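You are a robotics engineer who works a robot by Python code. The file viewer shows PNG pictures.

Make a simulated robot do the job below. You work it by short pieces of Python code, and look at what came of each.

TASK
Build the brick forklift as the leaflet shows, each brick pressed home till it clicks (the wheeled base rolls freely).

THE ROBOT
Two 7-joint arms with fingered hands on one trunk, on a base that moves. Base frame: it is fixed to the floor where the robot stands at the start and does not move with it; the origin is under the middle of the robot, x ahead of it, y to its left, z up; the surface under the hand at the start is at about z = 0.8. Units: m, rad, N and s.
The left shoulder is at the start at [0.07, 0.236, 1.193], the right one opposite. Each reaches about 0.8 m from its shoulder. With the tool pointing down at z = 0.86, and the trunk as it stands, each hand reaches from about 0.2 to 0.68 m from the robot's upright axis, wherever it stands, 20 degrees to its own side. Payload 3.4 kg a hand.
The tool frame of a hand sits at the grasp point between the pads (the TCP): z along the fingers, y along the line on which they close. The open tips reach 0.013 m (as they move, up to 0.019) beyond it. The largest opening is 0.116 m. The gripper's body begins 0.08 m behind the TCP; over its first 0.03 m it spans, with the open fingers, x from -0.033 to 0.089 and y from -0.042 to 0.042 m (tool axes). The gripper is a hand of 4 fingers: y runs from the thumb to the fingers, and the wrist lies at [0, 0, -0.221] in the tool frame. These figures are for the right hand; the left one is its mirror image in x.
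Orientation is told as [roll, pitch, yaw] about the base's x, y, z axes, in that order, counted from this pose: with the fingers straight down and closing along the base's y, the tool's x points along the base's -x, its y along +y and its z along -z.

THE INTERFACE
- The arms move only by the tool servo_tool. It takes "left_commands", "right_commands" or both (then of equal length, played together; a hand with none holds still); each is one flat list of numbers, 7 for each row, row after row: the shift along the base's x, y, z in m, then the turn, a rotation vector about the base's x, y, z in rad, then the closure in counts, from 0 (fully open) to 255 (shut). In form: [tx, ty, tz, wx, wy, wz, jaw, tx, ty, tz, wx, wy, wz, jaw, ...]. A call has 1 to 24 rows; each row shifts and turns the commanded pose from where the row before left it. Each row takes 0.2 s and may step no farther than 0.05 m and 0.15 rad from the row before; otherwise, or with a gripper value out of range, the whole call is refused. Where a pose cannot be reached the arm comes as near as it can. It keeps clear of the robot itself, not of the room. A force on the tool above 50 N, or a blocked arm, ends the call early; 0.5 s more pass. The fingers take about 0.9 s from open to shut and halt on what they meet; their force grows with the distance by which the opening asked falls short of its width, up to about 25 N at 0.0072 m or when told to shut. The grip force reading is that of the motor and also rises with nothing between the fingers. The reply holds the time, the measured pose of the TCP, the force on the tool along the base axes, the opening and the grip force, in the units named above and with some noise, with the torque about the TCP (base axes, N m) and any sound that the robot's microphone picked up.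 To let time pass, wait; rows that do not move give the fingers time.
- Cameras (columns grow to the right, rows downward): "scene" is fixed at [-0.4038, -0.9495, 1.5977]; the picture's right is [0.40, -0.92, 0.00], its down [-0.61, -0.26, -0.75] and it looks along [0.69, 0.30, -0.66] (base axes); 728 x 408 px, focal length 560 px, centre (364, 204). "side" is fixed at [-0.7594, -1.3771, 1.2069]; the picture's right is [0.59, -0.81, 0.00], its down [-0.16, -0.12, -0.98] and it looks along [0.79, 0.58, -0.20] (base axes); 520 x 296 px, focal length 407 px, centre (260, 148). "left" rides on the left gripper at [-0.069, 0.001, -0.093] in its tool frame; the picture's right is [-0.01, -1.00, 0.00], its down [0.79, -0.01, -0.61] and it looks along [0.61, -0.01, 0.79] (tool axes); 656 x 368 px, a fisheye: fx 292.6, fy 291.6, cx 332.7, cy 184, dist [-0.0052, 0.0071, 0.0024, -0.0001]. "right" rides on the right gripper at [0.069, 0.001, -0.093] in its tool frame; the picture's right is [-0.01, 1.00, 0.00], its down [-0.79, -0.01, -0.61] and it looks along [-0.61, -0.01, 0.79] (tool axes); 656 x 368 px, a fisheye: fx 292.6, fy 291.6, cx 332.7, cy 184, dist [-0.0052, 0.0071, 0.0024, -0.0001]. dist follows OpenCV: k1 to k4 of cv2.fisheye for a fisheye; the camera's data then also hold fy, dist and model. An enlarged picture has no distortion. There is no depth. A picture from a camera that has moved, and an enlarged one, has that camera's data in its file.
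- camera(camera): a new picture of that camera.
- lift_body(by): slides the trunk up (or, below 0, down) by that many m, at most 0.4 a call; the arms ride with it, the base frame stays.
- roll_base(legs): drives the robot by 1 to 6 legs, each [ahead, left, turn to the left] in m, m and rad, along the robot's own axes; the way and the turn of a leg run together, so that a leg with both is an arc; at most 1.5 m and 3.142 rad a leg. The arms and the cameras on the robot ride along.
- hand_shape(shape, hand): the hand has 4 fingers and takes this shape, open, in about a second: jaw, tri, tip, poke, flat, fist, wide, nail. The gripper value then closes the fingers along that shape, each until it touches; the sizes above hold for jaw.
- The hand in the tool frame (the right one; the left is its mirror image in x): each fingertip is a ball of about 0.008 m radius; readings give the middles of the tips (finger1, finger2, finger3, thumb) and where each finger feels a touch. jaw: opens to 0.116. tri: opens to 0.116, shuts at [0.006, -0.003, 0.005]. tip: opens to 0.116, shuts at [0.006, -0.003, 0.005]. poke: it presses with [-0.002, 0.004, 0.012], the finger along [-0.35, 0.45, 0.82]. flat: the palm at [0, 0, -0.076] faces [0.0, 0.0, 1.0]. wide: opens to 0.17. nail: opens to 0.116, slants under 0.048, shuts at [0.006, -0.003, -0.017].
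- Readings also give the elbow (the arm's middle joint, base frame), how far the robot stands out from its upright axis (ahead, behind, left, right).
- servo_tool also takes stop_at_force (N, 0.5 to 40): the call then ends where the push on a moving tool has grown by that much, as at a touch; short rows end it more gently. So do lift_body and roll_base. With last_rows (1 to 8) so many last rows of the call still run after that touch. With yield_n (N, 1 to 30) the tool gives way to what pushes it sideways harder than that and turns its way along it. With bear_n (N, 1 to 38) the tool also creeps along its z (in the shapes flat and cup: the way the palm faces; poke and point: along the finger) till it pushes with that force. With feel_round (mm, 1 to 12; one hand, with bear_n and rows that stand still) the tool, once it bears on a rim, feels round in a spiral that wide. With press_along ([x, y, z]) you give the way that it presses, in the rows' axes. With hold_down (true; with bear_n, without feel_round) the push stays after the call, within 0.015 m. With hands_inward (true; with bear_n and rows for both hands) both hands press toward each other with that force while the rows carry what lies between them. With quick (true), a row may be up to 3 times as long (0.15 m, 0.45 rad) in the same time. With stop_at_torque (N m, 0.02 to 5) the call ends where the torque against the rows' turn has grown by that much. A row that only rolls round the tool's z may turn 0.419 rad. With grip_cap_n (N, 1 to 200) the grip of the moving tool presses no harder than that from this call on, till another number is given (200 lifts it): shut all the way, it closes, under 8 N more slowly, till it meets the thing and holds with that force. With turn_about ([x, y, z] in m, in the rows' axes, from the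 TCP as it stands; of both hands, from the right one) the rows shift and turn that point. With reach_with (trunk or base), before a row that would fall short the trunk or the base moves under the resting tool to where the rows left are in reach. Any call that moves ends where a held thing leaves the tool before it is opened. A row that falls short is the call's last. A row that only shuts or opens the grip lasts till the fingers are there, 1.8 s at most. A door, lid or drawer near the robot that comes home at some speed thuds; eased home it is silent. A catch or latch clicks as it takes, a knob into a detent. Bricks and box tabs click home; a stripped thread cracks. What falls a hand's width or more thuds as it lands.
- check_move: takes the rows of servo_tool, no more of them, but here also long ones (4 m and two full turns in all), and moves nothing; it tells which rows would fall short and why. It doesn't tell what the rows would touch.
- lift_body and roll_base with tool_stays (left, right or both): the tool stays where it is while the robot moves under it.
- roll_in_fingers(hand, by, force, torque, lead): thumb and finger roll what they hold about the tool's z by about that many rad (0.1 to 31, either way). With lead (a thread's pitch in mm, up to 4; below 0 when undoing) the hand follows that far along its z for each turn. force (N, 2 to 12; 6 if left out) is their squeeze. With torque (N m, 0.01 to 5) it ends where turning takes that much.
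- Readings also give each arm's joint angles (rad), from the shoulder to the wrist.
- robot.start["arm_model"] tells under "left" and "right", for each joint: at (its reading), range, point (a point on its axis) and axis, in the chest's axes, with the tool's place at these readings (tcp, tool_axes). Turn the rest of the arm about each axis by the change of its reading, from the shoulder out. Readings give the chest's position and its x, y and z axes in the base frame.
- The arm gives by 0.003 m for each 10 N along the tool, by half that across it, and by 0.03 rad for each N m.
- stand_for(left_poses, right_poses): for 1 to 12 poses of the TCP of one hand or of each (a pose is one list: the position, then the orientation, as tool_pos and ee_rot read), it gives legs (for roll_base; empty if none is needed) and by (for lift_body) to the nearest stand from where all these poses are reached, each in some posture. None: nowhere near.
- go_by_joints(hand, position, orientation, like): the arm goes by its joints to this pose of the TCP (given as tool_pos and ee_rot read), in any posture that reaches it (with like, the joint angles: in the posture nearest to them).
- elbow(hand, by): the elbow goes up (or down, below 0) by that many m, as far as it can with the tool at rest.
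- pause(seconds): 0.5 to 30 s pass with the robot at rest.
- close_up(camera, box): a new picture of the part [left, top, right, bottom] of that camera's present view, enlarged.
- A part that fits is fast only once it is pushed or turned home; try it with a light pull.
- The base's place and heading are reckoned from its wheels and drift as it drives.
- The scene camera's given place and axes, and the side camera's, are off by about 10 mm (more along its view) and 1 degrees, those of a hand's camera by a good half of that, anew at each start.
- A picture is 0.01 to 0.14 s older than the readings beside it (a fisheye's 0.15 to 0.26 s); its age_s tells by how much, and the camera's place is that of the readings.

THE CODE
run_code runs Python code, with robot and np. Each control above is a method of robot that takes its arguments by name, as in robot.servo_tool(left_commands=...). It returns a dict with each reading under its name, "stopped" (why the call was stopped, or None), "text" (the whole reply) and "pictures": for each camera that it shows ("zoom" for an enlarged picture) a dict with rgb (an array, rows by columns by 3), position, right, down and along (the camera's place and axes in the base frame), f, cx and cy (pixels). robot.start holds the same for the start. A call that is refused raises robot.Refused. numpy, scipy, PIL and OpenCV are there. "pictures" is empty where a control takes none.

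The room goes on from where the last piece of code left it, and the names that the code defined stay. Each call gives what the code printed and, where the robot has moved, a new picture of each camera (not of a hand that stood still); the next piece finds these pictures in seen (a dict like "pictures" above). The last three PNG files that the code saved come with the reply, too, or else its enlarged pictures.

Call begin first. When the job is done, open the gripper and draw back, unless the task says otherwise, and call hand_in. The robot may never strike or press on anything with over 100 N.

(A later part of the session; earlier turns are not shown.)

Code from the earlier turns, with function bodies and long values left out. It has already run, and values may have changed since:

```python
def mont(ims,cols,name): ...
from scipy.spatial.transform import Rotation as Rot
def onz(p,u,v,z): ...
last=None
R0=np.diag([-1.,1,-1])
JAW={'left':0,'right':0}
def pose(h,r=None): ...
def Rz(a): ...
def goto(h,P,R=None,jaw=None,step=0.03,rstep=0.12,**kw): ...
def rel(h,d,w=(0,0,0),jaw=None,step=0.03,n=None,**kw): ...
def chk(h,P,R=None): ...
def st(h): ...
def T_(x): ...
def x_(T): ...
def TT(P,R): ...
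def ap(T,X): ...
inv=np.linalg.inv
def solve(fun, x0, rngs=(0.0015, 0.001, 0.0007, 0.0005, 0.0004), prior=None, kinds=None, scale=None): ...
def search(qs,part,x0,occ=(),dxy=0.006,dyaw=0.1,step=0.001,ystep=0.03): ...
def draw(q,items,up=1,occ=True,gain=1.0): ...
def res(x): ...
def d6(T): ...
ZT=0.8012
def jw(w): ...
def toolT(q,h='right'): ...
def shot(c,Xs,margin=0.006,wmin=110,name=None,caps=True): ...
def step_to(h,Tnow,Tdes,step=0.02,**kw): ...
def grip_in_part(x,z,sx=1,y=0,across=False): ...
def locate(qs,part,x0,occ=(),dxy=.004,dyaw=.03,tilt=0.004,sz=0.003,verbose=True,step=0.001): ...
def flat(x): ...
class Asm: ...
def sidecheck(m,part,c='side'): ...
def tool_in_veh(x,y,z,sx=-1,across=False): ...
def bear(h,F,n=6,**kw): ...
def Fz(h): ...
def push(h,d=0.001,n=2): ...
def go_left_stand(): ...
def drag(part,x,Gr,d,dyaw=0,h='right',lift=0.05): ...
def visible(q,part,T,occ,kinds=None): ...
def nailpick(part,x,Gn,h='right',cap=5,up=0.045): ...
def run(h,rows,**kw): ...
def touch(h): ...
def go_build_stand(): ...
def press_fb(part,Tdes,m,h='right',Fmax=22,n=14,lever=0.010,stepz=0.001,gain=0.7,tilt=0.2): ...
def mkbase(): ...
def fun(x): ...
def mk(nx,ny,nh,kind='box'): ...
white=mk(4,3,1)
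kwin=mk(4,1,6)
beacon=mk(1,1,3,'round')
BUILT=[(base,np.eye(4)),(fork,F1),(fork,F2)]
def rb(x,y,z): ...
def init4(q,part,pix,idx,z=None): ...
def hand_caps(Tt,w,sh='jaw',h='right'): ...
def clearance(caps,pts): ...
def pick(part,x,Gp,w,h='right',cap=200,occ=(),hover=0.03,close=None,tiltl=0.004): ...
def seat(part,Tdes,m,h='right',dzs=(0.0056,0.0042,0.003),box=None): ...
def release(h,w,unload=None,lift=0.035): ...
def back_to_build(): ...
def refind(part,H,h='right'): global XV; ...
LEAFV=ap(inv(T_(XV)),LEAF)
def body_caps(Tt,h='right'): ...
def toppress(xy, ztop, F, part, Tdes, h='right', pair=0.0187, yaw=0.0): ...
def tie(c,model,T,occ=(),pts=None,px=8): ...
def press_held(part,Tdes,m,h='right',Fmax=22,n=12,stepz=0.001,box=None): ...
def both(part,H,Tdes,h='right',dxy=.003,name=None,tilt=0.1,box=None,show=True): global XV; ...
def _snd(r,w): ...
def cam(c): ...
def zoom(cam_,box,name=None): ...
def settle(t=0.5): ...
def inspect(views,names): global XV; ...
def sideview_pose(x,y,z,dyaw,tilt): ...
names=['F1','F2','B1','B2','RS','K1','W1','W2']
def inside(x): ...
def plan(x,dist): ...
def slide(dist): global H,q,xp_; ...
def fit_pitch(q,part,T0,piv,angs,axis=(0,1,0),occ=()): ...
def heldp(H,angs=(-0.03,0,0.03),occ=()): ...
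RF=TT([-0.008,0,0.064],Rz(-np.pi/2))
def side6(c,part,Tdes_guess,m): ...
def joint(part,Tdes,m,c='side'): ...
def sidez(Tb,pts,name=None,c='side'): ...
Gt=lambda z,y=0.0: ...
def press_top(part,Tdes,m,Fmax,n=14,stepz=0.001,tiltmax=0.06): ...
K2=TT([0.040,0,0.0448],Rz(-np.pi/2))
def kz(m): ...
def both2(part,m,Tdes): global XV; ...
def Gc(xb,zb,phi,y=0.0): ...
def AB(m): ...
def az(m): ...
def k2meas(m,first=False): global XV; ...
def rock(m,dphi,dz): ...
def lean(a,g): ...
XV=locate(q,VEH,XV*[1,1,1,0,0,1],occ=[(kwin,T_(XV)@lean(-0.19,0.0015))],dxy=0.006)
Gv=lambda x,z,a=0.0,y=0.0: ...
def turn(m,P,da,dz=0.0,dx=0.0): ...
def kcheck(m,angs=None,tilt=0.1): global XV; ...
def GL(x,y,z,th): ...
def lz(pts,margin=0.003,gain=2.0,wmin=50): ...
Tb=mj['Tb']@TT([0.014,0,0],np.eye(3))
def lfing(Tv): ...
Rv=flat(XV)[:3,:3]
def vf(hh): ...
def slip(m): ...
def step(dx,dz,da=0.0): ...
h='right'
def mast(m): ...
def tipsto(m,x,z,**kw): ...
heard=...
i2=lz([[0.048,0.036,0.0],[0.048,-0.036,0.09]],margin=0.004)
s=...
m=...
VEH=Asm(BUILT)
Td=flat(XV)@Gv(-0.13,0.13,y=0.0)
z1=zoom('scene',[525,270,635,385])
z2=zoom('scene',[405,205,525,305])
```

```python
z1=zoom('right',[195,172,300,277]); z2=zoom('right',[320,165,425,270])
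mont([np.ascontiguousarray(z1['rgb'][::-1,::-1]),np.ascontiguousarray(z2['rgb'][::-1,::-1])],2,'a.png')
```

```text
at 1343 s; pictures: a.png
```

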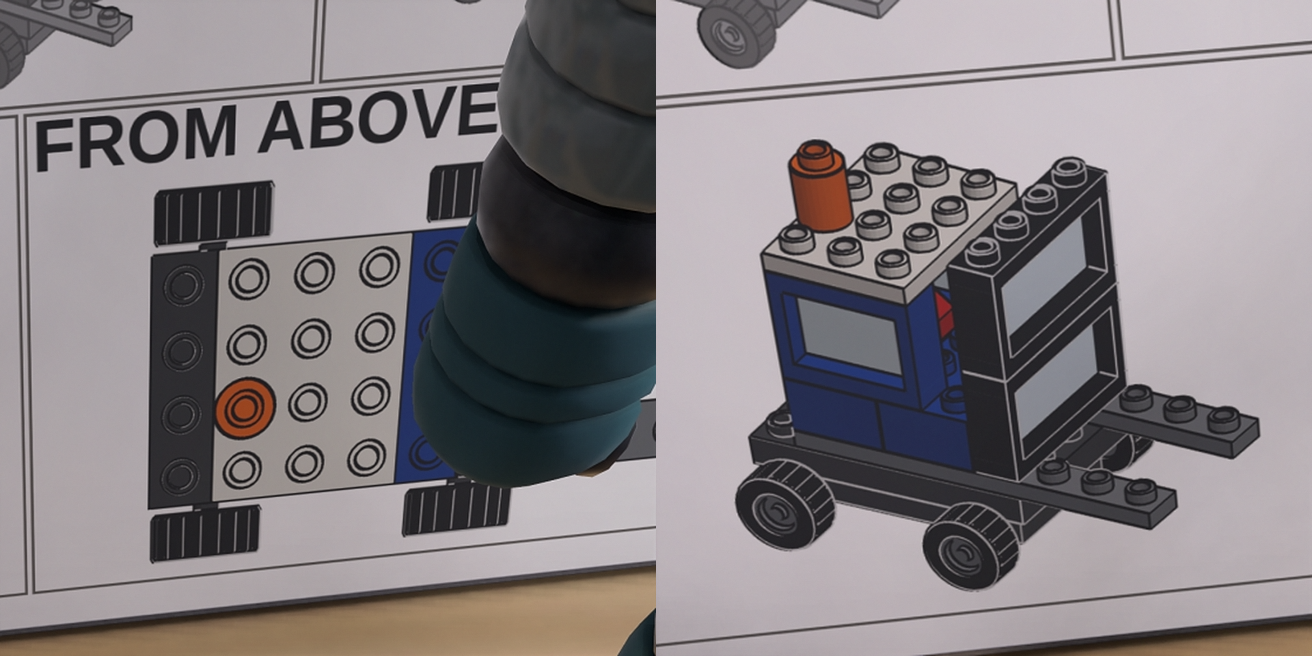

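```python
def fitround(q,x0,tilt=0.004,occ=(),dxy=0.003,sz=0.003):
    x0=np.array(x0,float)
    xs=search([q],beacon,x0,occ,dxy=dxy,dyaw=0.0001,ystep=0.015,step=0.001); xs[5]=x0[5]
    c=xs[3:5].copy() if tilt>0.005 else np.zeros(2)
    x,i=solve(lambda x:[(q,beacon,T_(x),list(occ))],xs,(0.0015,0.001,0.0007,0.0005,0.0004),prior=lambda x:np.r_[(x[2]-xs[2])/sz,(x[3:5]-c)/tilt,(x[5]-x0[5])/0.0005])
    print('  beacon',x,'n',i['n'],'med %.2f inl %.2f'%(i['med'],i['inl'])); return x
p=cam('right'); p['cam']='right'
yawb=XV[5]-np.pi/2
P0=ap(flat(XV),np.array([-0.146,0.02,-0.02]))
q=shot(h,P0[None],margin=0.03)
g=q['rgb'].astype(int); msk=(g[...,0]>1.9*g[...,1])&(g[...,0]>90); vv,uu=np.nonzero(msk); Pc=onz(q,uu.mean(),vv.mean(),ZT+0.014); print(len(uu),Pc)
xb=fitround(q,[Pc[0],Pc[1],ZT+0.0003,0,0,yawb],dxy=0.004); i0=draw(q,[(beacon,T_(xb))])
Gb=grip_in_part(0,0.020,sx=-1)@TT([-0.0187,0,0],np.eye(3)); Td=flat(xb)@Gb; print(ap(inv(flat(XV)),Td[:3,3]))
Tdv=inv(flat(XV))@Td; print(clearance(hand_caps(Tdv,0.028)+body_caps(Tdv),VEH.X),clearance(hand_caps(Tdv,0.028)+body_caps(Tdv),LEAFV)); print(chk(h,Td[:3,3],Td[:3,:3])[:120])
goto(h,Td[:3,3]+[0,0,0.12],Td[:3,:3],jaw=jw(0.028)); goto(h,Td[:3,3]+[0,0,0.03],step=0.015,stop_at_force=3); settle(); print(last['right_elbow'])
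q=shot(h,ap(flat(xb),beacon.X),margin=0.01); xb=fitround(q,xb*[1,1,1,0,0,1]); print('tool in part',x_(inv(T_(xb))@toolT(q,h)))
mont([i0,draw(q,[(beacon,T_(xb))])],2,'a.png')
```

```text
6263 [ 0.0832 -0.9048  0.8152]
  beacon [ 0.0828 -0.9042  0.801   0.0012  0.0048 -0.5748] n 66 med 0.23 inl 0.92
[-0.148  -0.0051 -0.0124]
[ 44.2  42.2  44.2  42.2 114.2 133.3 114.4 133.3  70.  101.8] [100.  109.3  62.7  77.1  65.6  83.1 103.  115.6 100.3 181.9]
every row is in reach
right fingertips at the last pose, as now bent (base frame): [[0.115, -0.857, 0.816], [0.147, -0.8
[-0.1268, -1.0673, 1.2095]
  beacon [ 0.0815 -0.903   0.8022 -0.0034  0.0319 -0.5748] n 72 med 0.48 inl 0.86
tool in part [ 0.0199  0.0005  0.0506  3.138   0.035  -3.1383]
at 1349 s; pictures: scene, right, side, a.png
```

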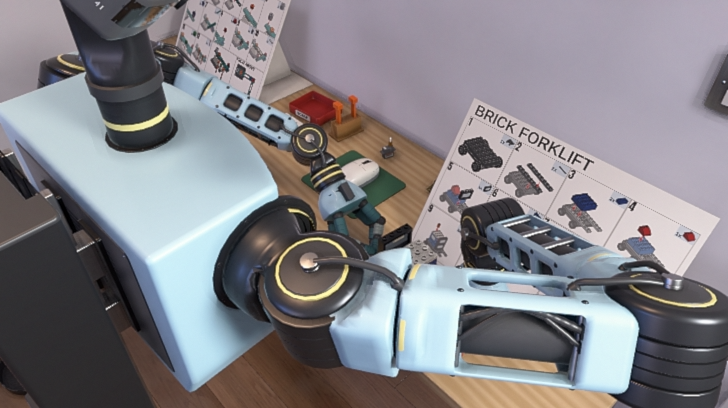

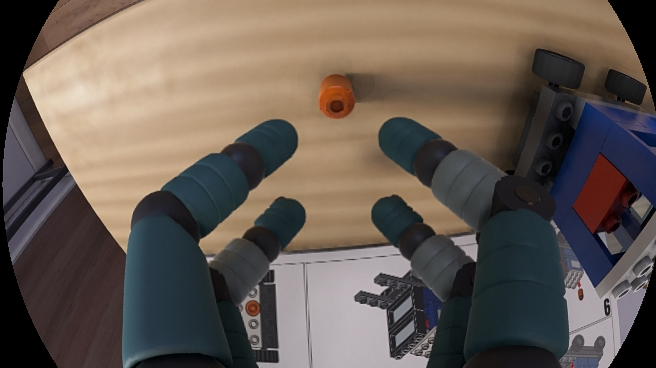

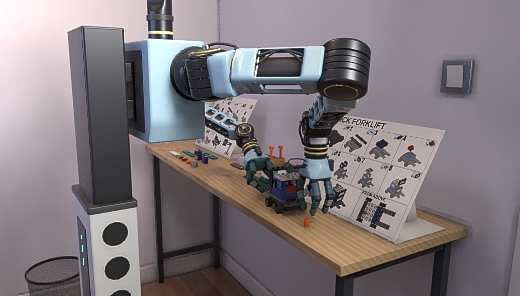

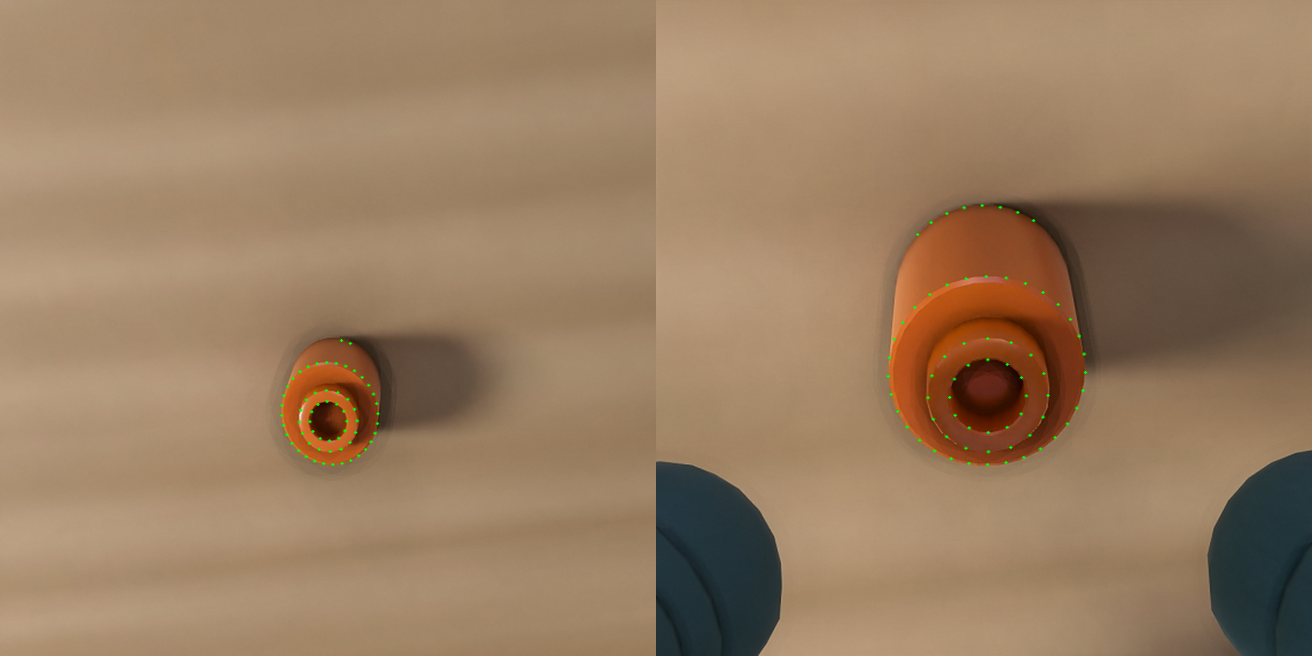

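```python
import copy
print([ (k,type(v).__name__) for k,v in vars(beacon).items()])
for k in np.unique(beacon.K):
    X=beacon.X[beacon.K==k]; print(k,len(X),np.unique(np.hypot(X[:,0],X[:,1]).round(5)),np.unique(X[:,2].round(5)))
qa=q
Td=flat(xb*[1,1,0,0,0,1]+[0,0,ZT+0.0004,0,0,0])@Gb; Td[2,3]+=0.012
step_to(h,toolT(q,h),Td,step=0.005,stop_at_force=2); settle()
qb=shot(h,ap(flat(xb),beacon.X),margin=0.008)
b0=copy.deepcopy(beacon)
for r_ in (0.0076,0.0077,0.00784):
  for z0 in (0.0,0.0003,0.0006):
    b=copy.deepcopy(b0); rad=np.hypot(b.X[:,0],b.X[:,1]); k=rad>0.007; b.X[k,:2]*=(r_/rad[k])[:,None]; b.X[b.X[:,2]<0.001,2]=z0
    out=[]
    for qq in (qa,qb):
        qq['cache']={}
        x,i=solve(lambda x:[(qq,b,T_(x),[])],xb*[1,1,1,0,0,1],(0.0015,0.001,0.0007,0.0005),prior=lambda x:np.r_[(x[2]-0.8016)/0.003,x[3:5]/0.1,(x[5]-yawb)/0.0005])
        out.append('z %.4f tilt %.3f %.3f med %.2f'%(x[2],x[3],x[4],i['med']))
    print(r_,z0,out)
mont([qb['rgb']],1,'a.png')
```

```text
[('h', 'float'), ('nx', 'int'), ('ny', 'int'), ('boxes', 'list'), ('cyl', 'list'), ('studs', 'ndarray'), ('X', 'ndarray'), ('T', 'ndarray'), ('K', 'ndarray')]
0 32 [0.0078] [0.0192]
1 16 [0.0046] [0.0233]
2 12 [0.0029] [0.0233]
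3 32 [0.0078] [0.003]
  move mm [ -2.7166   1.0086 -18.5679] mrad [ 1.4393  2.8406 -3.4186]
0.0076 0.0 ['z 0.8044 tilt -0.005 0.029 med 0.47', 'z 0.7939 tilt 0.067 0.093 med 1.13']
0.0076 0.0003 ['z 0.8044 tilt -0.005 0.029 med 0.47', 'z 0.7939 tilt 0.067 0.093 med 1.13']
0.0076 0.0006 ['z 0.8044 tilt -0.005 0.029 med 0.47', 'z 0.7939 tilt 0.067 0.093 med 1.13']
0.0077 0.0 ['z 0.8031 tilt -0.005 0.031 med 0.41', 'z 0.7944 tilt 0.069 0.082 med 0.89']
0.0077 0.0003 ['z 0.8031 tilt -0.005 0.031 med 0.41', 'z 0.7944 tilt 0.069 0.082 med 0.89']
0.0077 0.0006 ['z 0.8031 tilt -0.005 0.031 med 0.41', 'z 0.7944 tilt 0.069 0.082 med 0.89']
0.00784 0.0 ['z 0.8015 tilt -0.005 0.034 med 0.39', 'z 0.7981 tilt 0.013 0.079 med 1.64']
0.00784 0.0003 ['z 0.8015 tilt -0.005 0.034 med 0.39', 'z 0.7981 tilt 0.013 0.079 med 1.64']
0.00784 0.0006 ['z 0.8015 tilt -0.005 0.034 med 0.39', 'z 0.7981 tilt 0.013 0.079 med 1.64']
at 1351 s; pictures: scene, right, side, a.png
```

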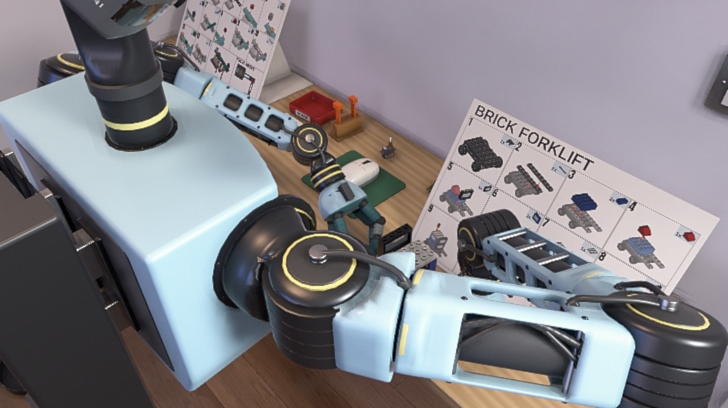

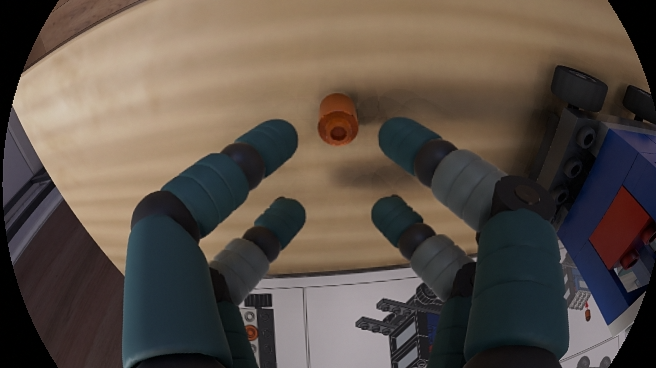

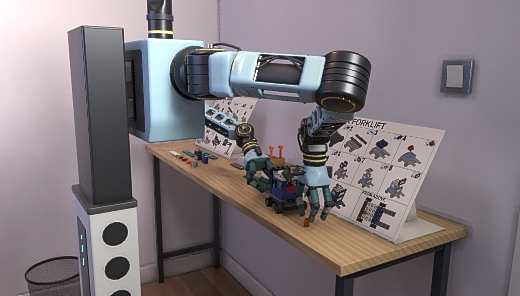

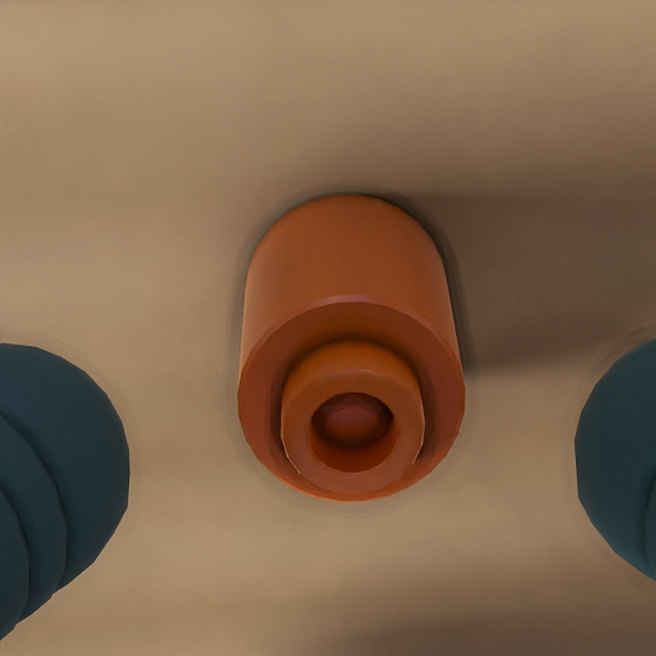

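```python
res=[]
for r_ in (0.0077,0.00784):
  for z0 in (0.0,0.0004,0.0008):
    b=copy.deepcopy(b0); rad=np.hypot(b.X[:,0],b.X[:,1]); k=rad>0.007; b.X[k,:2]*=(r_/rad[k])[:,None]; b.X[b.K==3,2]=z0
    out=[]
    for qq in (qa,qb):
        qq['cache']={}
        xs=search([qq],b,xb*[1,1,0,0,0,1]+[0,0,0.8016,0,0,0],(),dxy=0.003,dyaw=0.0001,ystep=0.015,step=0.0005); xs[5]=yawb
        x,i=solve(lambda x:[(qq,b,T_(x),[])],xs,(0.001,0.0007,0.0005),prior=lambda x:np.r_[(x[2]-0.8016)/0.003,x[3:5]/0.1,(x[5]-yawb)/0.0005])
        out.append('%s med %.2f inl %.2f'%(x[:5],i['med'],i['inl']))
    print(r_,z0,out)
```

```text
0.0077 0.0 ['[ 0.0823 -0.9035  0.8017 -0.0047 -0.0054] med 0.38 inl 0.75', '[ 0.0834 -0.9025  0.8014 -0.0001 -0.0035] med 0.41 inl 0.63']
0.0077 0.0004 ['[ 0.0821 -0.9034  0.8019 -0.0053 -0.0014] med 0.34 inl 0.80', '[ 0.0832 -0.9024  0.8016 -0.0005  0.0008] med 0.39 inl 0.63']
0.0077 0.0008 ['[ 0.082  -0.9033  0.8022 -0.0056  0.0024] med 0.34 inl 0.86', '[ 0.083  -0.9023  0.8019 -0.0013  0.0048] med 0.32 inl 0.66']
0.00784 0.0 ['[ 0.0828 -0.9038  0.8001 -0.0018 -0.0042] med 0.42 inl 0.82', '[ 0.0839 -0.9028  0.8001  0.0001 -0.0032] med 0.74 inl 0.55']
0.00784 0.0004 ['[ 0.0827 -0.9037  0.8002 -0.0021  0.0005] med 0.35 inl 0.80', '[ 0.0838 -0.9027  0.8003 -0.0007  0.0013] med 0.68 inl 0.56']
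0.00784 0.0008 ['[ 0.0826 -0.9036  0.8004 -0.0025  0.0052] med 0.31 inl 0.83', '[ 0.0836 -0.9026  0.8005 -0.001   0.0063] med 0.48 inl 0.63']
at 1351 s; pictures: none, as the robot has not moved
```

```python
rad=np.hypot(beacon.X[:,0],beacon.X[:,1]); k=rad>0.007; beacon.X[k,:2]*=(0.0077/rad[k])[:,None]; beacon.X[beacon.K==3,2]=0.0004
q=qb; q['cache']={}; xb=fitround(q,[0.0832,-0.9024,0.8016,0,0,yawb],sz=0.001)
for dz in (0.003,0.0,0.0):
    Td=flat(xb)@Gb; Td[2,3]+=dz
    Tt=toolT(q,h)
    if dz==0 and np.abs(Td[:3,3]-Tt[:3,3]).max()<0.0004: break
    step_to(h,Tt,Td,step=0.002,stop_at_force=2); settle()
    q=shot(h,ap(flat(xb),beacon.X),margin=0.008); xb=fitround(q,xb*[1,1,1,0,0,1],sz=0.001); print('tool in part',x_(inv(flat(xb))@toolT(q,h)))
print(np.round(last['right_fingertips'],4))
run(h,[[0,0,0,0,0,0,jw(v)] for v in (0.024,0.021,0.018,0.015,0.012,0.009)]+[[0,0,0,0,0,0,255]]*4,grip_cap_n=12); settle(); st(h); touch(h); print(np.round(last['right_fingertips'],4))
q=shot(h,ap(flat(xb),beacon.X),margin=0.008); xb=fitround(q,xb*[1,1,1,0,0,1],tilt=0.1,sz=0.001); H=inv(toolT(q,h))@T_(xb); print('tool in part',x_(inv(H)))
mont([draw(q,[(beacon,T_(xb))],gain=1.3)],1,'a.png')
```

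```text
beacon [ 0.0832 -0.9024  0.8017 -0.0007 -0.0005 -0.5748] n 73 med 0.40 inl 0.66
  move mm [ 0.9084 -1.0359 -8.8023] mrad [ 1.0119  3.9052 -3.7506]
  beacon [ 0.0817 -0.9046  0.8002 -0.0036 -0.0008 -0.5748] n 73 med 0.46 inl 0.66
tool in part [ 0.0183  0.0004  0.0235 -3.1393  0.0023  3.1362]
  move mm [ 0.1506 -0.5688 -3.5333] mrad [3.1634 0.7195 5.3914]
  beacon [ 0.0817 -0.9029  0.8008 -0.0006  0.0018 -0.5748] n 73 med 0.53 inl 0.64
tool in part [ 0.0195  0.      0.0198  3.1397 -0.0001 -3.138 ]
  move mm [-0.7099  0.4469  0.2142] mrad [-1.6551  0.9933 -3.6173]
  beacon [ 0.0826 -0.9035  0.8006 -0.0012  0.0011 -0.5748] n 73 med 0.42 inl 0.64
tool in part [ 0.0186 -0.0006  0.0196  3.141  -0.0014  3.1369]
[[ 0.0191  0.0223  0.0044]
 [-0.0192  0.0223  0.0054]
 [-0.0192 -0.0215  0.0053]
 [ 0.0184 -0.0222  0.0046]]
right P [ 0.0976 -0.9153  0.8211] rpy [-0.001  0.002 -0.581] F [-0.02, -0.37, -0.24] M [0.03, -0.04, 0.01] w 0.0164 gf 11.7
  touch [[0.0185, 0.0064, 0.0031], None, None, [0.0189, -0.0082, 0.0032]]
[[ 0.0195  0.0122  0.0033]
 [-0.0192  0.0056  0.0006]
 [-0.019  -0.0058  0.0005]
 [ 0.0181 -0.0135  0.0037]]
  beacon [ 0.0817 -0.9055  0.7994  0.0005  0.0257 -0.5748] n 51 med 0.33 inl 0.76
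tool in part [0.0177 0.0014 0.0214 3.1415 0.0243 3.137 ]
at 1358 s; pictures: scene, right, side, a.png
```

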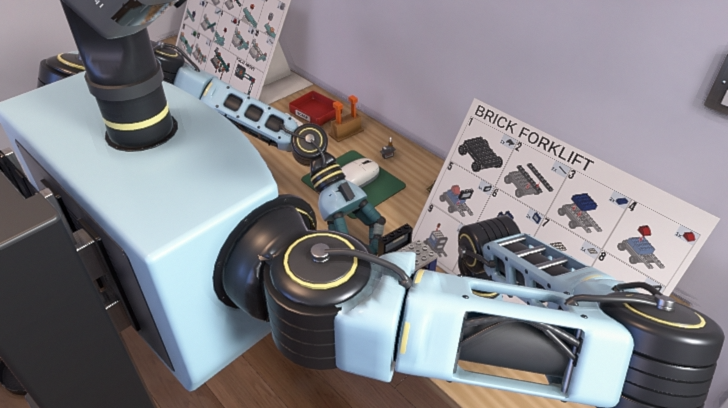

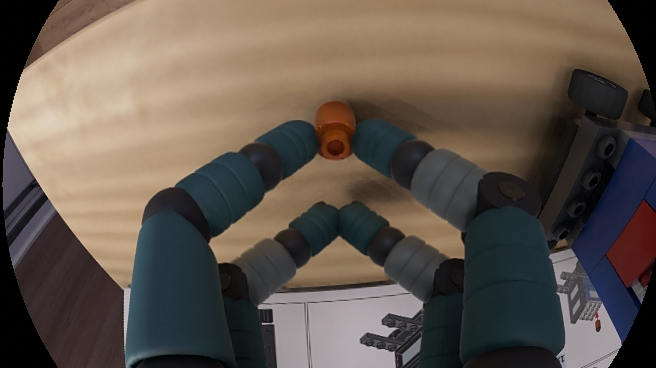

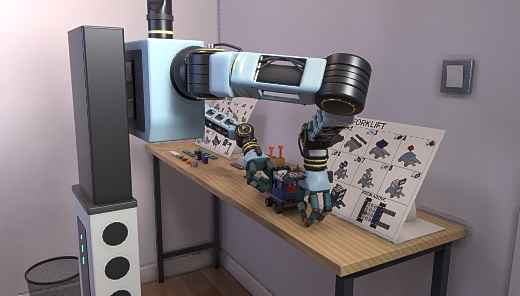

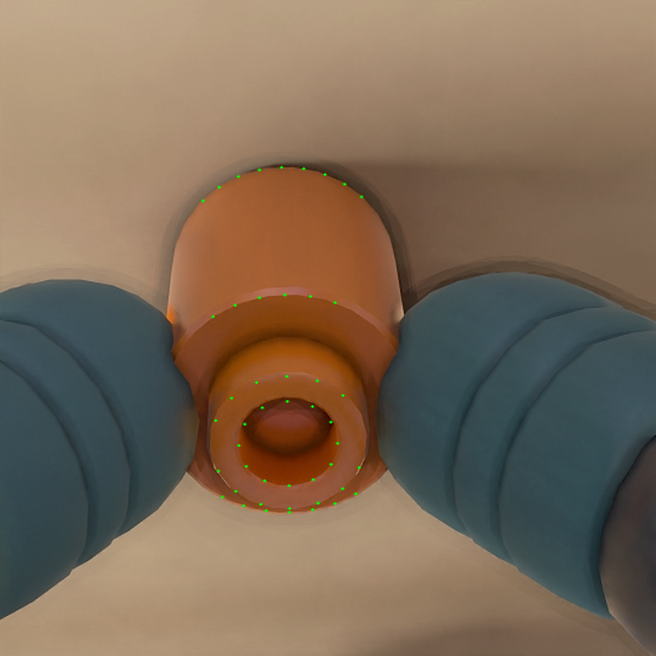

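```python
BC=TT([-0.024,-0.008,0.0704],Rz(-np.pi/2))
rel(h,[0,0,0.004],n=4); settle(1.5)
def heldb(H,sz=0.0005):
    q=shot(h,ap(TT(*pose(h))@H,beacon.X),margin=0.008); x0=x_(toolT(q,h)@H); x=fitround(q,x0,tilt=0.1,dxy=0.001,sz=sz); H2=inv(toolT(q,h))@T_(x); print('  tool in part',x_(inv(H2))); return H2,q
H=inv(TT([0.0186,0.001,0.0197],R0)); H,q=heldb(H); settle(3); H,q=heldb(H); touch(h)
rel(h,[0,0,0.02],n=4); rel(h,[0,0,0.115],step=0.015); settle(); H,q=heldb(H)
Tw=flat(XV)@TT([0,0,0.035],np.eye(3))@BC@inv(TT(H[:3,3],R0.T))
Tdv=inv(flat(XV))@Tw; print(chk(h,Tw[:3,3],Tw[:3,:3])[:100], clearance(hand_caps(TT(Tdv[:3,3]-[0,0,0.035],Tdv[:3,:3]),0.024),ap(K2,kwin.X)))
goto(h,[Tw[0,3],Tw[1,3],max(Tw[2,3],pose(h)[0][2])],Tw[:3,:3],step=0.012,stop_at_force=3); goto(h,Tw[:3,3]-[0,0,0.018],step=0.006,stop_at_force=2); settle()
def bothb(H,show=False):
    global XV
    Tt=TT(*pose(h)); q=shot(h,np.r_[ap(T_(XV)@RF,white.X),ap(Tt@H,beacon.X),ap(T_(XV),np.array([[0.048,0.032,0.0],[-0.048,0.032,0.0]]))],margin=0.003)
    XV=locate(q,VEH,XV*[1,1,1,0,0,1],occ=[(beacon,toolT(q,h)@H)],dxy=0.003,dyaw=.015,tilt=0.002,verbose=show); Tv=T_(XV); Tt=toolT(q,h)
    qz=shot(h,ap(Tt@H,beacon.X),margin=0.008); x=fitround(qz,x_(toolT(qz,h)@H),tilt=0.1,dxy=0.001,sz=0.0005); H2=inv(toolT(qz,h))@T_(x); Tp=Tt@H2
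    e=d6(inv(BC)@inv(Tv)@Tp); e=np.r_[BC[:3,:3]@e[:3],BC[:3,:3]@e[3:]]
    print('  beacon off seat mm',(e[:3]*1000).round(2),'mrad',(e[3:5]*1000).round(0),'tool in part',(x_(inv(H2))[:3]*1000).round(1),'R',vf('right'))
    return dict(q=q,Tt=Tt,Tp=Tp,Tv=Tv,H=H2,e=e,im=draw(q,[(VEH,Tv),(beacon,Tp)],gain=1.2),imz=draw(qz,[(beacon,T_(x)),(white,toolT(qz,h)@inv(Tt)@Tv@RF)],gain=1.2))
m=bothb(H,True)
BP=[[-0.034,0.01,0.062],[-0.034,-0.03,0.115],[-0.01,0.01,0.1]]
mont([m['im'],m['imz'],sidez(Tb,BP)],2,'a.png')
```

```text
beacon [ 0.0821 -0.9048  0.804   0.019   0.0239 -0.5794] n 54 med 0.47 inl 0.74
  tool in part [ 0.0177  0.0016  0.0215 -3.1234  0.024  -3.1411]
  beacon [ 0.0821 -0.9048  0.8038  0.0191  0.0248 -0.5794] n 54 med 0.44 inl 0.76
  tool in part [ 0.0177  0.0016  0.0216 -3.1233  0.0249 -3.1411]
  touch [[0.0191, 0.0074, 0.0025], None, None, [0.0187, -0.0088, 0.0039]]
  beacon [ 0.081  -0.905   0.9408  0.0234  0.0011 -0.5797] n 56 med 0.47 inl 0.68
  tool in part [ 0.0187  0.0016  0.0198 -3.1184  0.0009 -3.1416]
every row is in reach
right fingertips at the last pose, as now bent (base frame): [[0.175, -0.8, 0. [ 19.9  28.6  24.1  32.8  67.4 105.2  66.1 104.1]
  fit [ 0.1742 -0.7886  0.8334 -0.0002 -0.0018  0.9959] n 806 med 0.38 inl 0.86
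  beacon [ 0.1672 -0.8112  0.9206  0.0247  0.0037 -0.5728] n 57 med 0.43 inl 0.70
  beacon off seat mm [ 1.34  1.51 16.87] mrad [  4. -23.] tool in part [18.7  1.7 19.7] R [0.  0.1 0. ]
at 1375 s; pictures: scene, right, side, a.png
```

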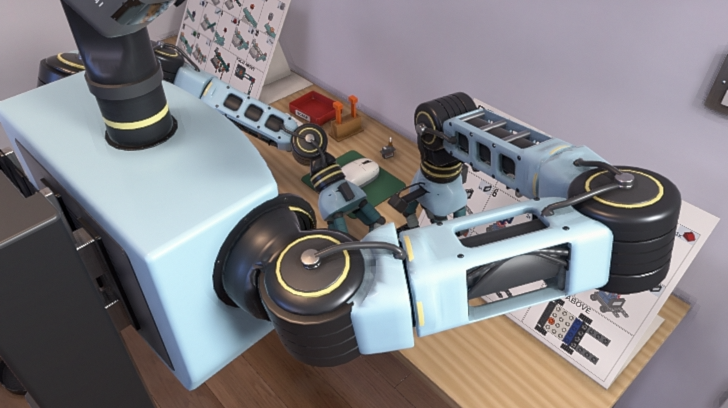

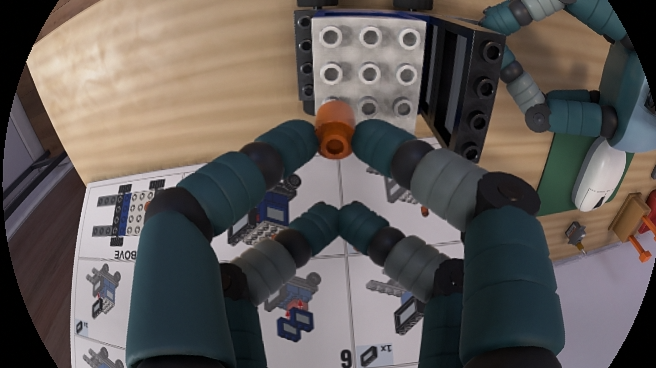

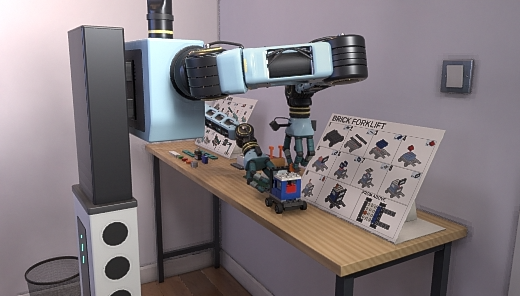

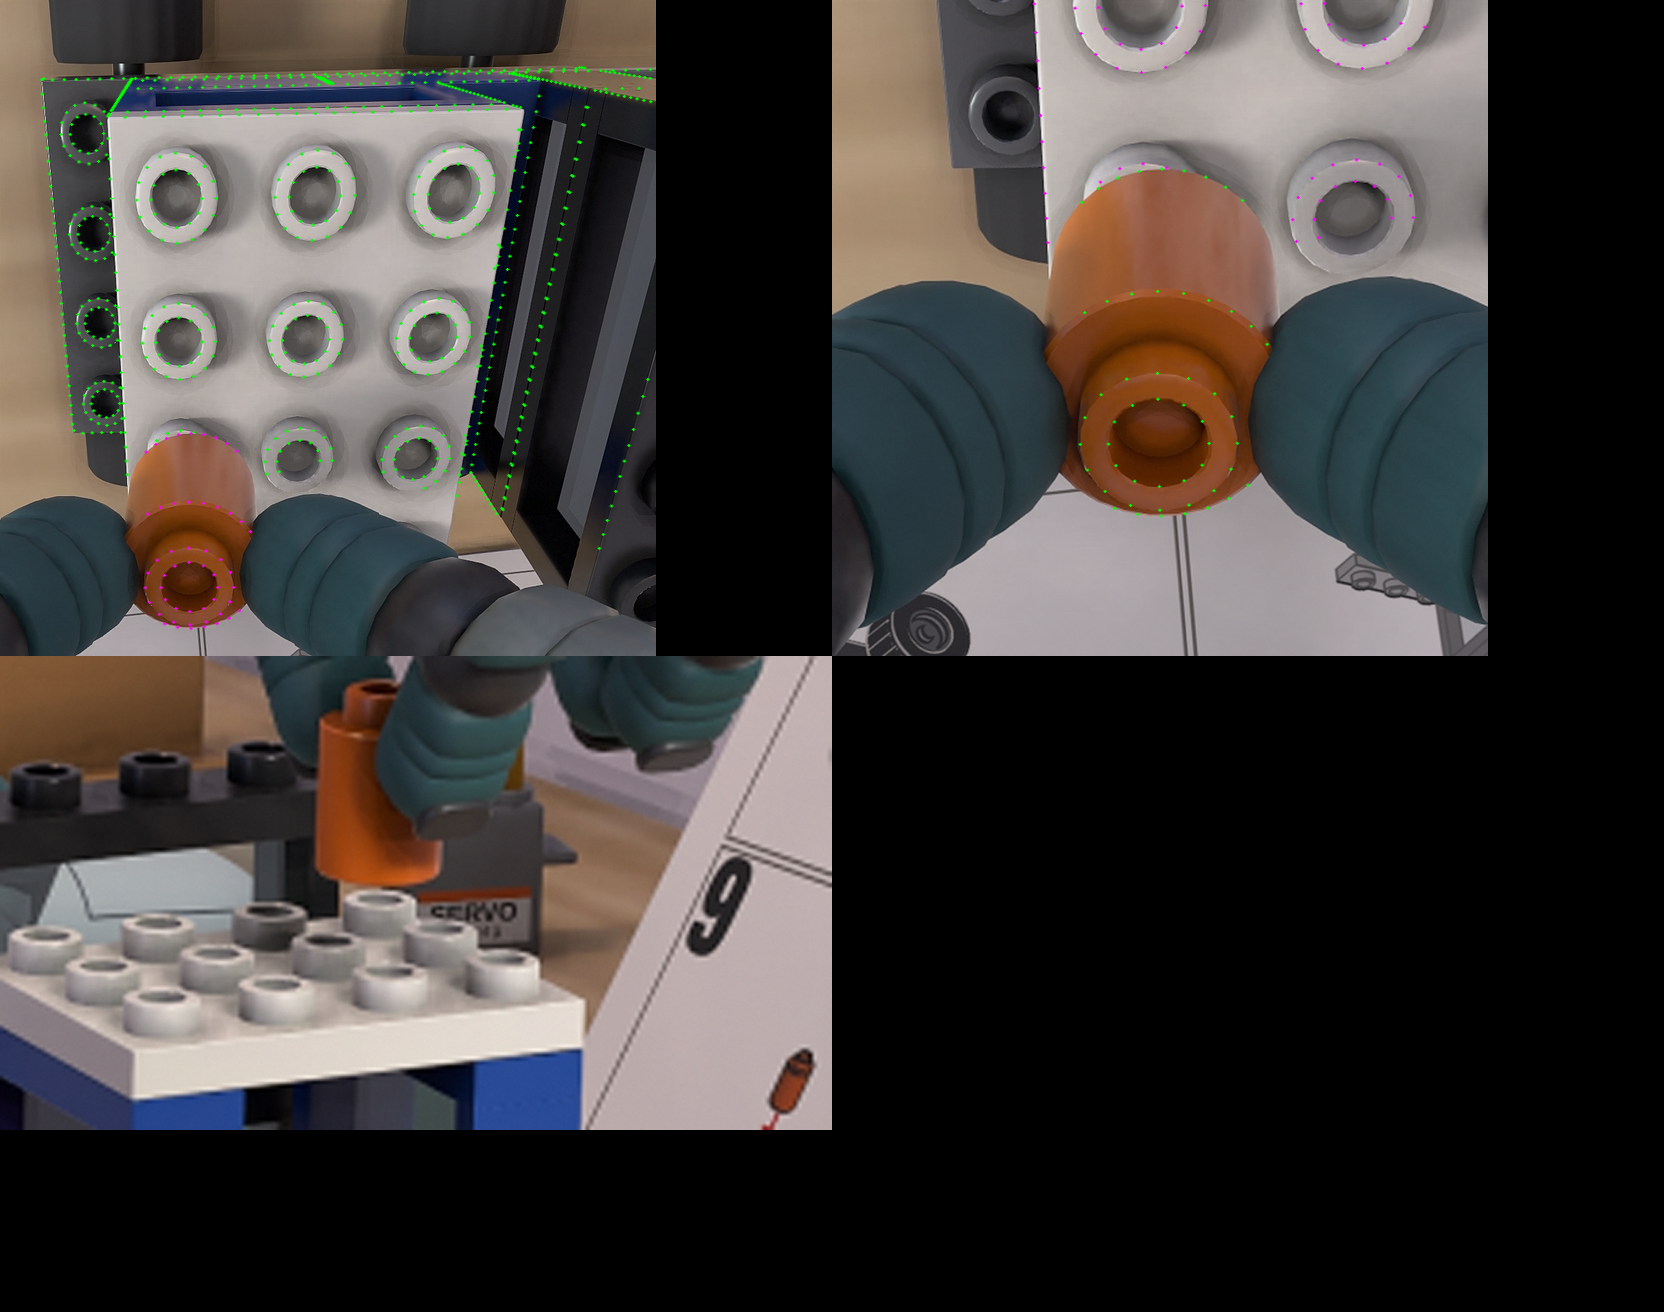

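```python
def alignb(m,dz,level=True,**kw):
    Tw=m['Tv']@TT([0,0,dz],np.eye(3))@BC
    e=d6(inv(Tw)@m['Tp']); Tw=Tw@TT([0,0,0],Rot.from_rotvec([0,0,e[5]] if level else e[3:]).as_matrix())
    return step_to(h,m['Tt'],Tw@inv(m['H']),**kw)
alignb(m,0.009,step=0.002,stop_at_force=2); settle(); m=bothb(m['H'])
alignb(m,0.006,level=False,step=0.001,stop_at_force=2); settle(0.8); m=bothb(m['H']); i0=sidez(Tb,BP)
for dz in (0.0048,0.0038,0.003):
    alignb(m,dz,level=False,step=0.001); settle(0.8); m=bothb(m['H'])
    if Fz(h)>1.2: break
mont([m['im'],m['imz'],i0,sidez(Tb,BP)],2,'a.png')
```

```text
move mm [ 0.7313 -1.5118 -7.8302] mrad [-21.3485   9.0637  -0.0131]
  beacon [ 0.1689 -0.8135  0.9123  0.005  -0.0052 -0.5703] n 56 med 0.45 inl 0.70
  beacon off seat mm [-0.49 -0.67  8.67] mrad [ 1. -8.] tool in part [18.7  1.7 19.9] R [ 0.1  0.2 -0.2]
  move mm [-0.2855  0.7556 -2.679 ] mrad [-0.  0.  0.]
  beacon [ 0.1681 -0.8107  0.9101  0.0037 -0.0021 -0.5718] n 58 med 0.43 inl 0.74
  beacon off seat mm [-0.05  0.41  6.19] mrad [-3. -3.] tool in part [18.7  1.7 19.8] R [ 0.1 -0.2 -0.1]
  move mm [ 0.3675 -0.1755 -1.387 ] mrad [-0.  0. -0.]
  beacon [ 0.169  -0.8128  0.9083  0.0047 -0.0019 -0.5713] n 58 med 0.45 inl 0.71
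  beacon off seat mm [ 0.4  -0.34  4.45] mrad [-3. -3.] tool in part [18.7  1.7 19.8] R [-0.   0.2  0.1]
  move mm [-0.4997 -0.1534 -0.6544] mrad [-0.  0.  0.]
  beacon [ 0.1665 -0.8117  0.9079  0.0045 -0.0062 -0.5718] n 54 med 0.43 inl 0.70
  beacon off seat mm [-0.27  0.59  3.95] mrad [-5. -5.] tool in part [18.7  1.7 19.8] R [-0.1  0.1  0.1]
  move mm [ 0.646  -0.0989 -0.9463] mrad [-0. -0. -0.]
  beacon [ 0.1687 -0.8124  0.9066  0.0033 -0.0116 -0.5702] n 56 med 0.41 inl 0.71
  beacon off seat mm [-0.03  0.05  3.33] mrad [-12.  -3.] tool in part [18.7  1.7 19.6] R [-0.1  0.1  0.8]
at 1384 s; pictures: scene, right, side, a.png
```

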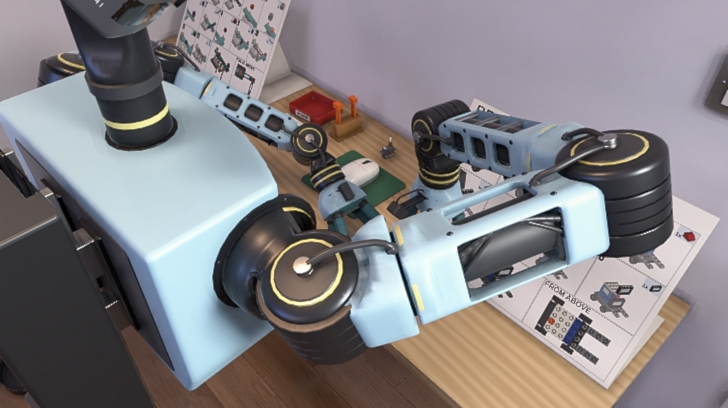

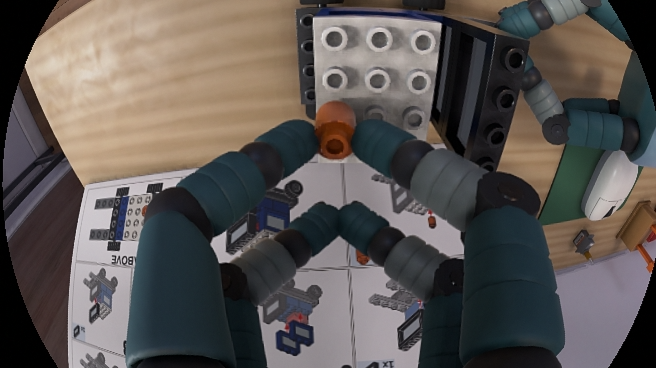

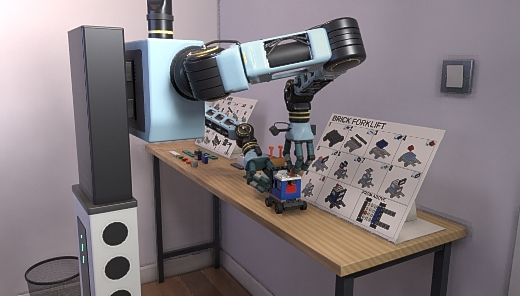

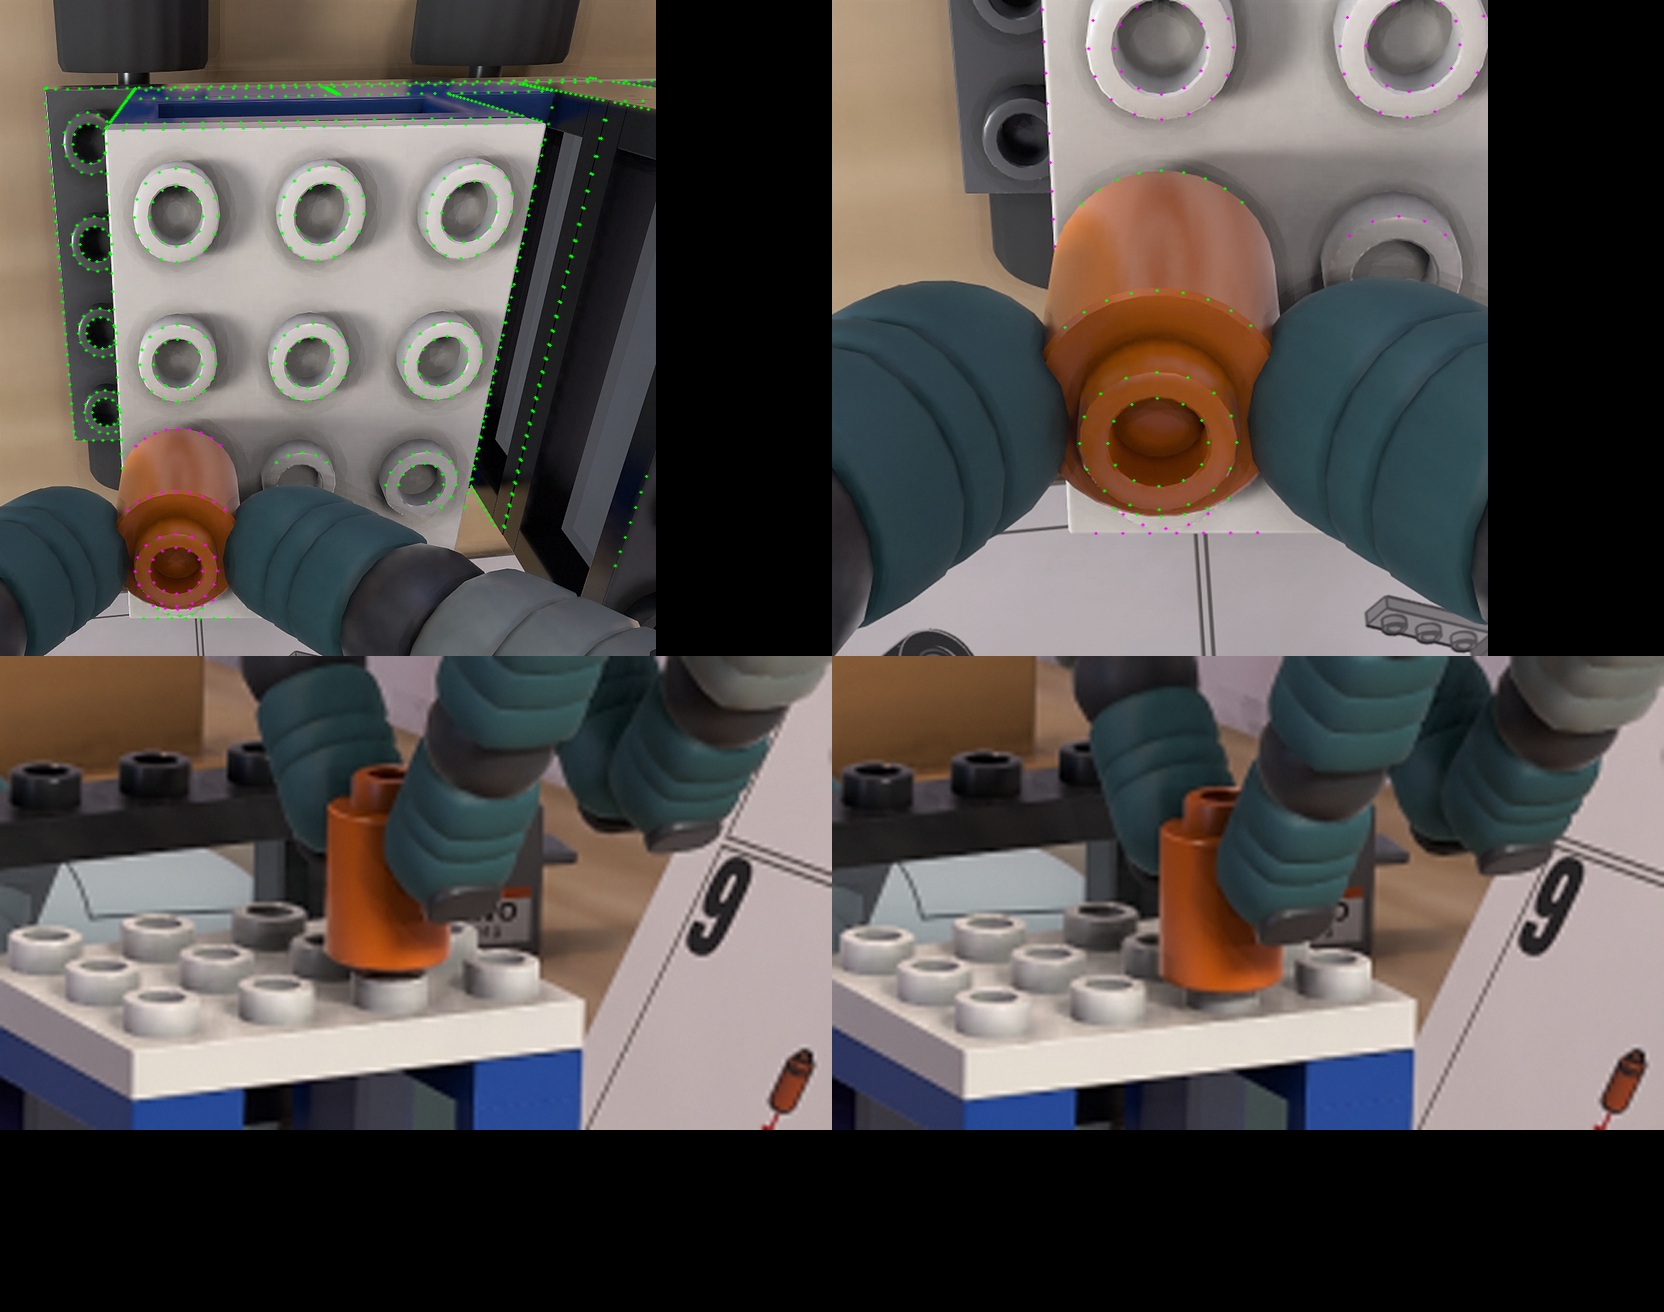

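```python
def step3(dx,dy,dz):
    d=Rv@[dx,dy,-dz]
    r=run('right',[[*(d/2),0,0,0,JAW['right']]]*2+[[0,0,0,0,0,0,JAW['right']]]*4); t=r['text'].lower()
    return [s for s in ('click','pop') if 'heard' in t and s in t.split('heard')[1][:40]]
heard=[]
for k in range(14):
    e=m['e']; s=step3(np.clip(-e[4]*0.008,-.0003,.0003),np.clip(e[3]*0.008,-.0003,.0003),0.0007); heard+=s; m=bothb(m['H'])
    if 'pop' in s or Fz(h)>7 or np.abs(m['e'][3:5]).max()>0.1 or np.abs(m['e'][:2]).max()>0.001: break
print(heard); touch(h)
mont([m['imz'],sidez(Tb,BP)],2,'a.png')
```

```text
beacon [ 0.1689 -0.8121  0.9064  0.0017  0.0007 -0.5702] n 56 med 0.45 inl 0.73
  beacon off seat mm [-0.03  0.03  3.05] mrad [ 0. -1.] tool in part [18.7  1.7 19.8] R [-0.1 -0.   1.2]
  beacon [ 0.168  -0.812   0.9063  0.0093  0.0127 -0.5702] n 56 med 0.48 inl 0.73
  beacon off seat mm [-0.03 -0.    2.71] mrad [ 12. -10.] tool in part [18.7  1.7 19.8] R [ 0.4 -0.2  2.9]
  beacon [ 0.1682 -0.8118  0.9062  0.0073 -0.0076 -0.5703] n 56 med 0.46 inl 0.66
  beacon off seat mm [-0.05  0.03  2.58] mrad [-8. -8.] tool in part [18.8  1.7 19.4] R [0.2 0.5 3.2]
  beacon [ 0.1681 -0.8118  0.9061  0.0059 -0.0059 -0.5702] n 56 med 0.42 inl 0.70
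  beacon off seat mm [-0.06 -0.01  2.47] mrad [-6. -6.] tool in part [18.7  1.7 19.5] R [ 0.1 -0.1  3.2]
  beacon [ 0.1686 -0.8125  0.9062 -0.0007  0.0184 -0.5701] n 56 med 0.46 inl 0.66
  beacon off seat mm [-0.08 -0.    2.22] mrad [18.  0.] tool in part [18.7  1.8 20. ] R [-0.4 -0.1  3.1]
  beacon [ 0.1686 -0.8124  0.9045 -0.0066  0.0048 -0.5688] n 56 med 0.49 inl 0.70
  beacon off seat mm [-0.04  0.02  1.3 ] mrad [7. 5.] tool in part [18.7  1.8 19.6] R [-0.6 -0.3  3.6]
  beacon [ 0.1686 -0.8124  0.9046 -0.0061  0.0047 -0.5688] n 56 med 0.46 inl 0.70
  beacon off seat mm [-0.05  0.04  1.28] mrad [7. 4.] tool in part [18.8  1.8 19.6] R [-0.8  0.   3.5]
  > heard: click
  beacon [ 0.1684 -0.8133  0.9038  0.0046  0.01   -0.5716] n 58 med 0.52 inl 0.67
  beacon off seat mm [ 0.13  0.27 -0.15] mrad [10. -4.] tool in part [18.8  1.8 19.6] R [-0.6 -0.4  3. ]
  beacon [ 0.1685 -0.8133  0.9038  0.0036  0.0101 -0.5714] n 58 med 0.68 inl 0.62
  beacon off seat mm [ 0.12  0.27 -0.16] mrad [10. -3.] tool in part [18.7  1.8 19.5] R [-1.1 -1.   3.8]
  beacon [ 0.1683 -0.8136  0.9037  0.0038  0.0107 -0.5709] n 59 med 0.53 inl 0.68
  beacon off seat mm [ 0.08  0.27 -0.21] mrad [11. -3.] tool in part [18.9  1.8 19.3] R [-0.2  0.3  5.7]
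  beacon [ 0.1684 -0.8133  0.9039  0.0038  0.0089 -0.571 ] n 60 med 0.68 inl 0.67
  beacon off seat mm [ 0.12  0.32 -0.04] mrad [ 9. -3.] tool in part [18.9  1.8 19. ] R [-0.9 -0.5  6. ]
  beacon [ 0.1688 -0.8114  0.9028  0.0058  0.0084 -0.5703] n 58 med 0.64 inl 0.64
  beacon off seat mm [ 0.08  0.3  -0.14] mrad [ 9. -2.] tool in part [19.   1.8 18.8] R [-0.3  0.   8.1]
['click']
  touch [[0.0192, 0.0061, 0.0031], None, None, [0.0189, -0.0094, 0.004]]
at 1401 s; pictures: scene, right, side, a.png
```

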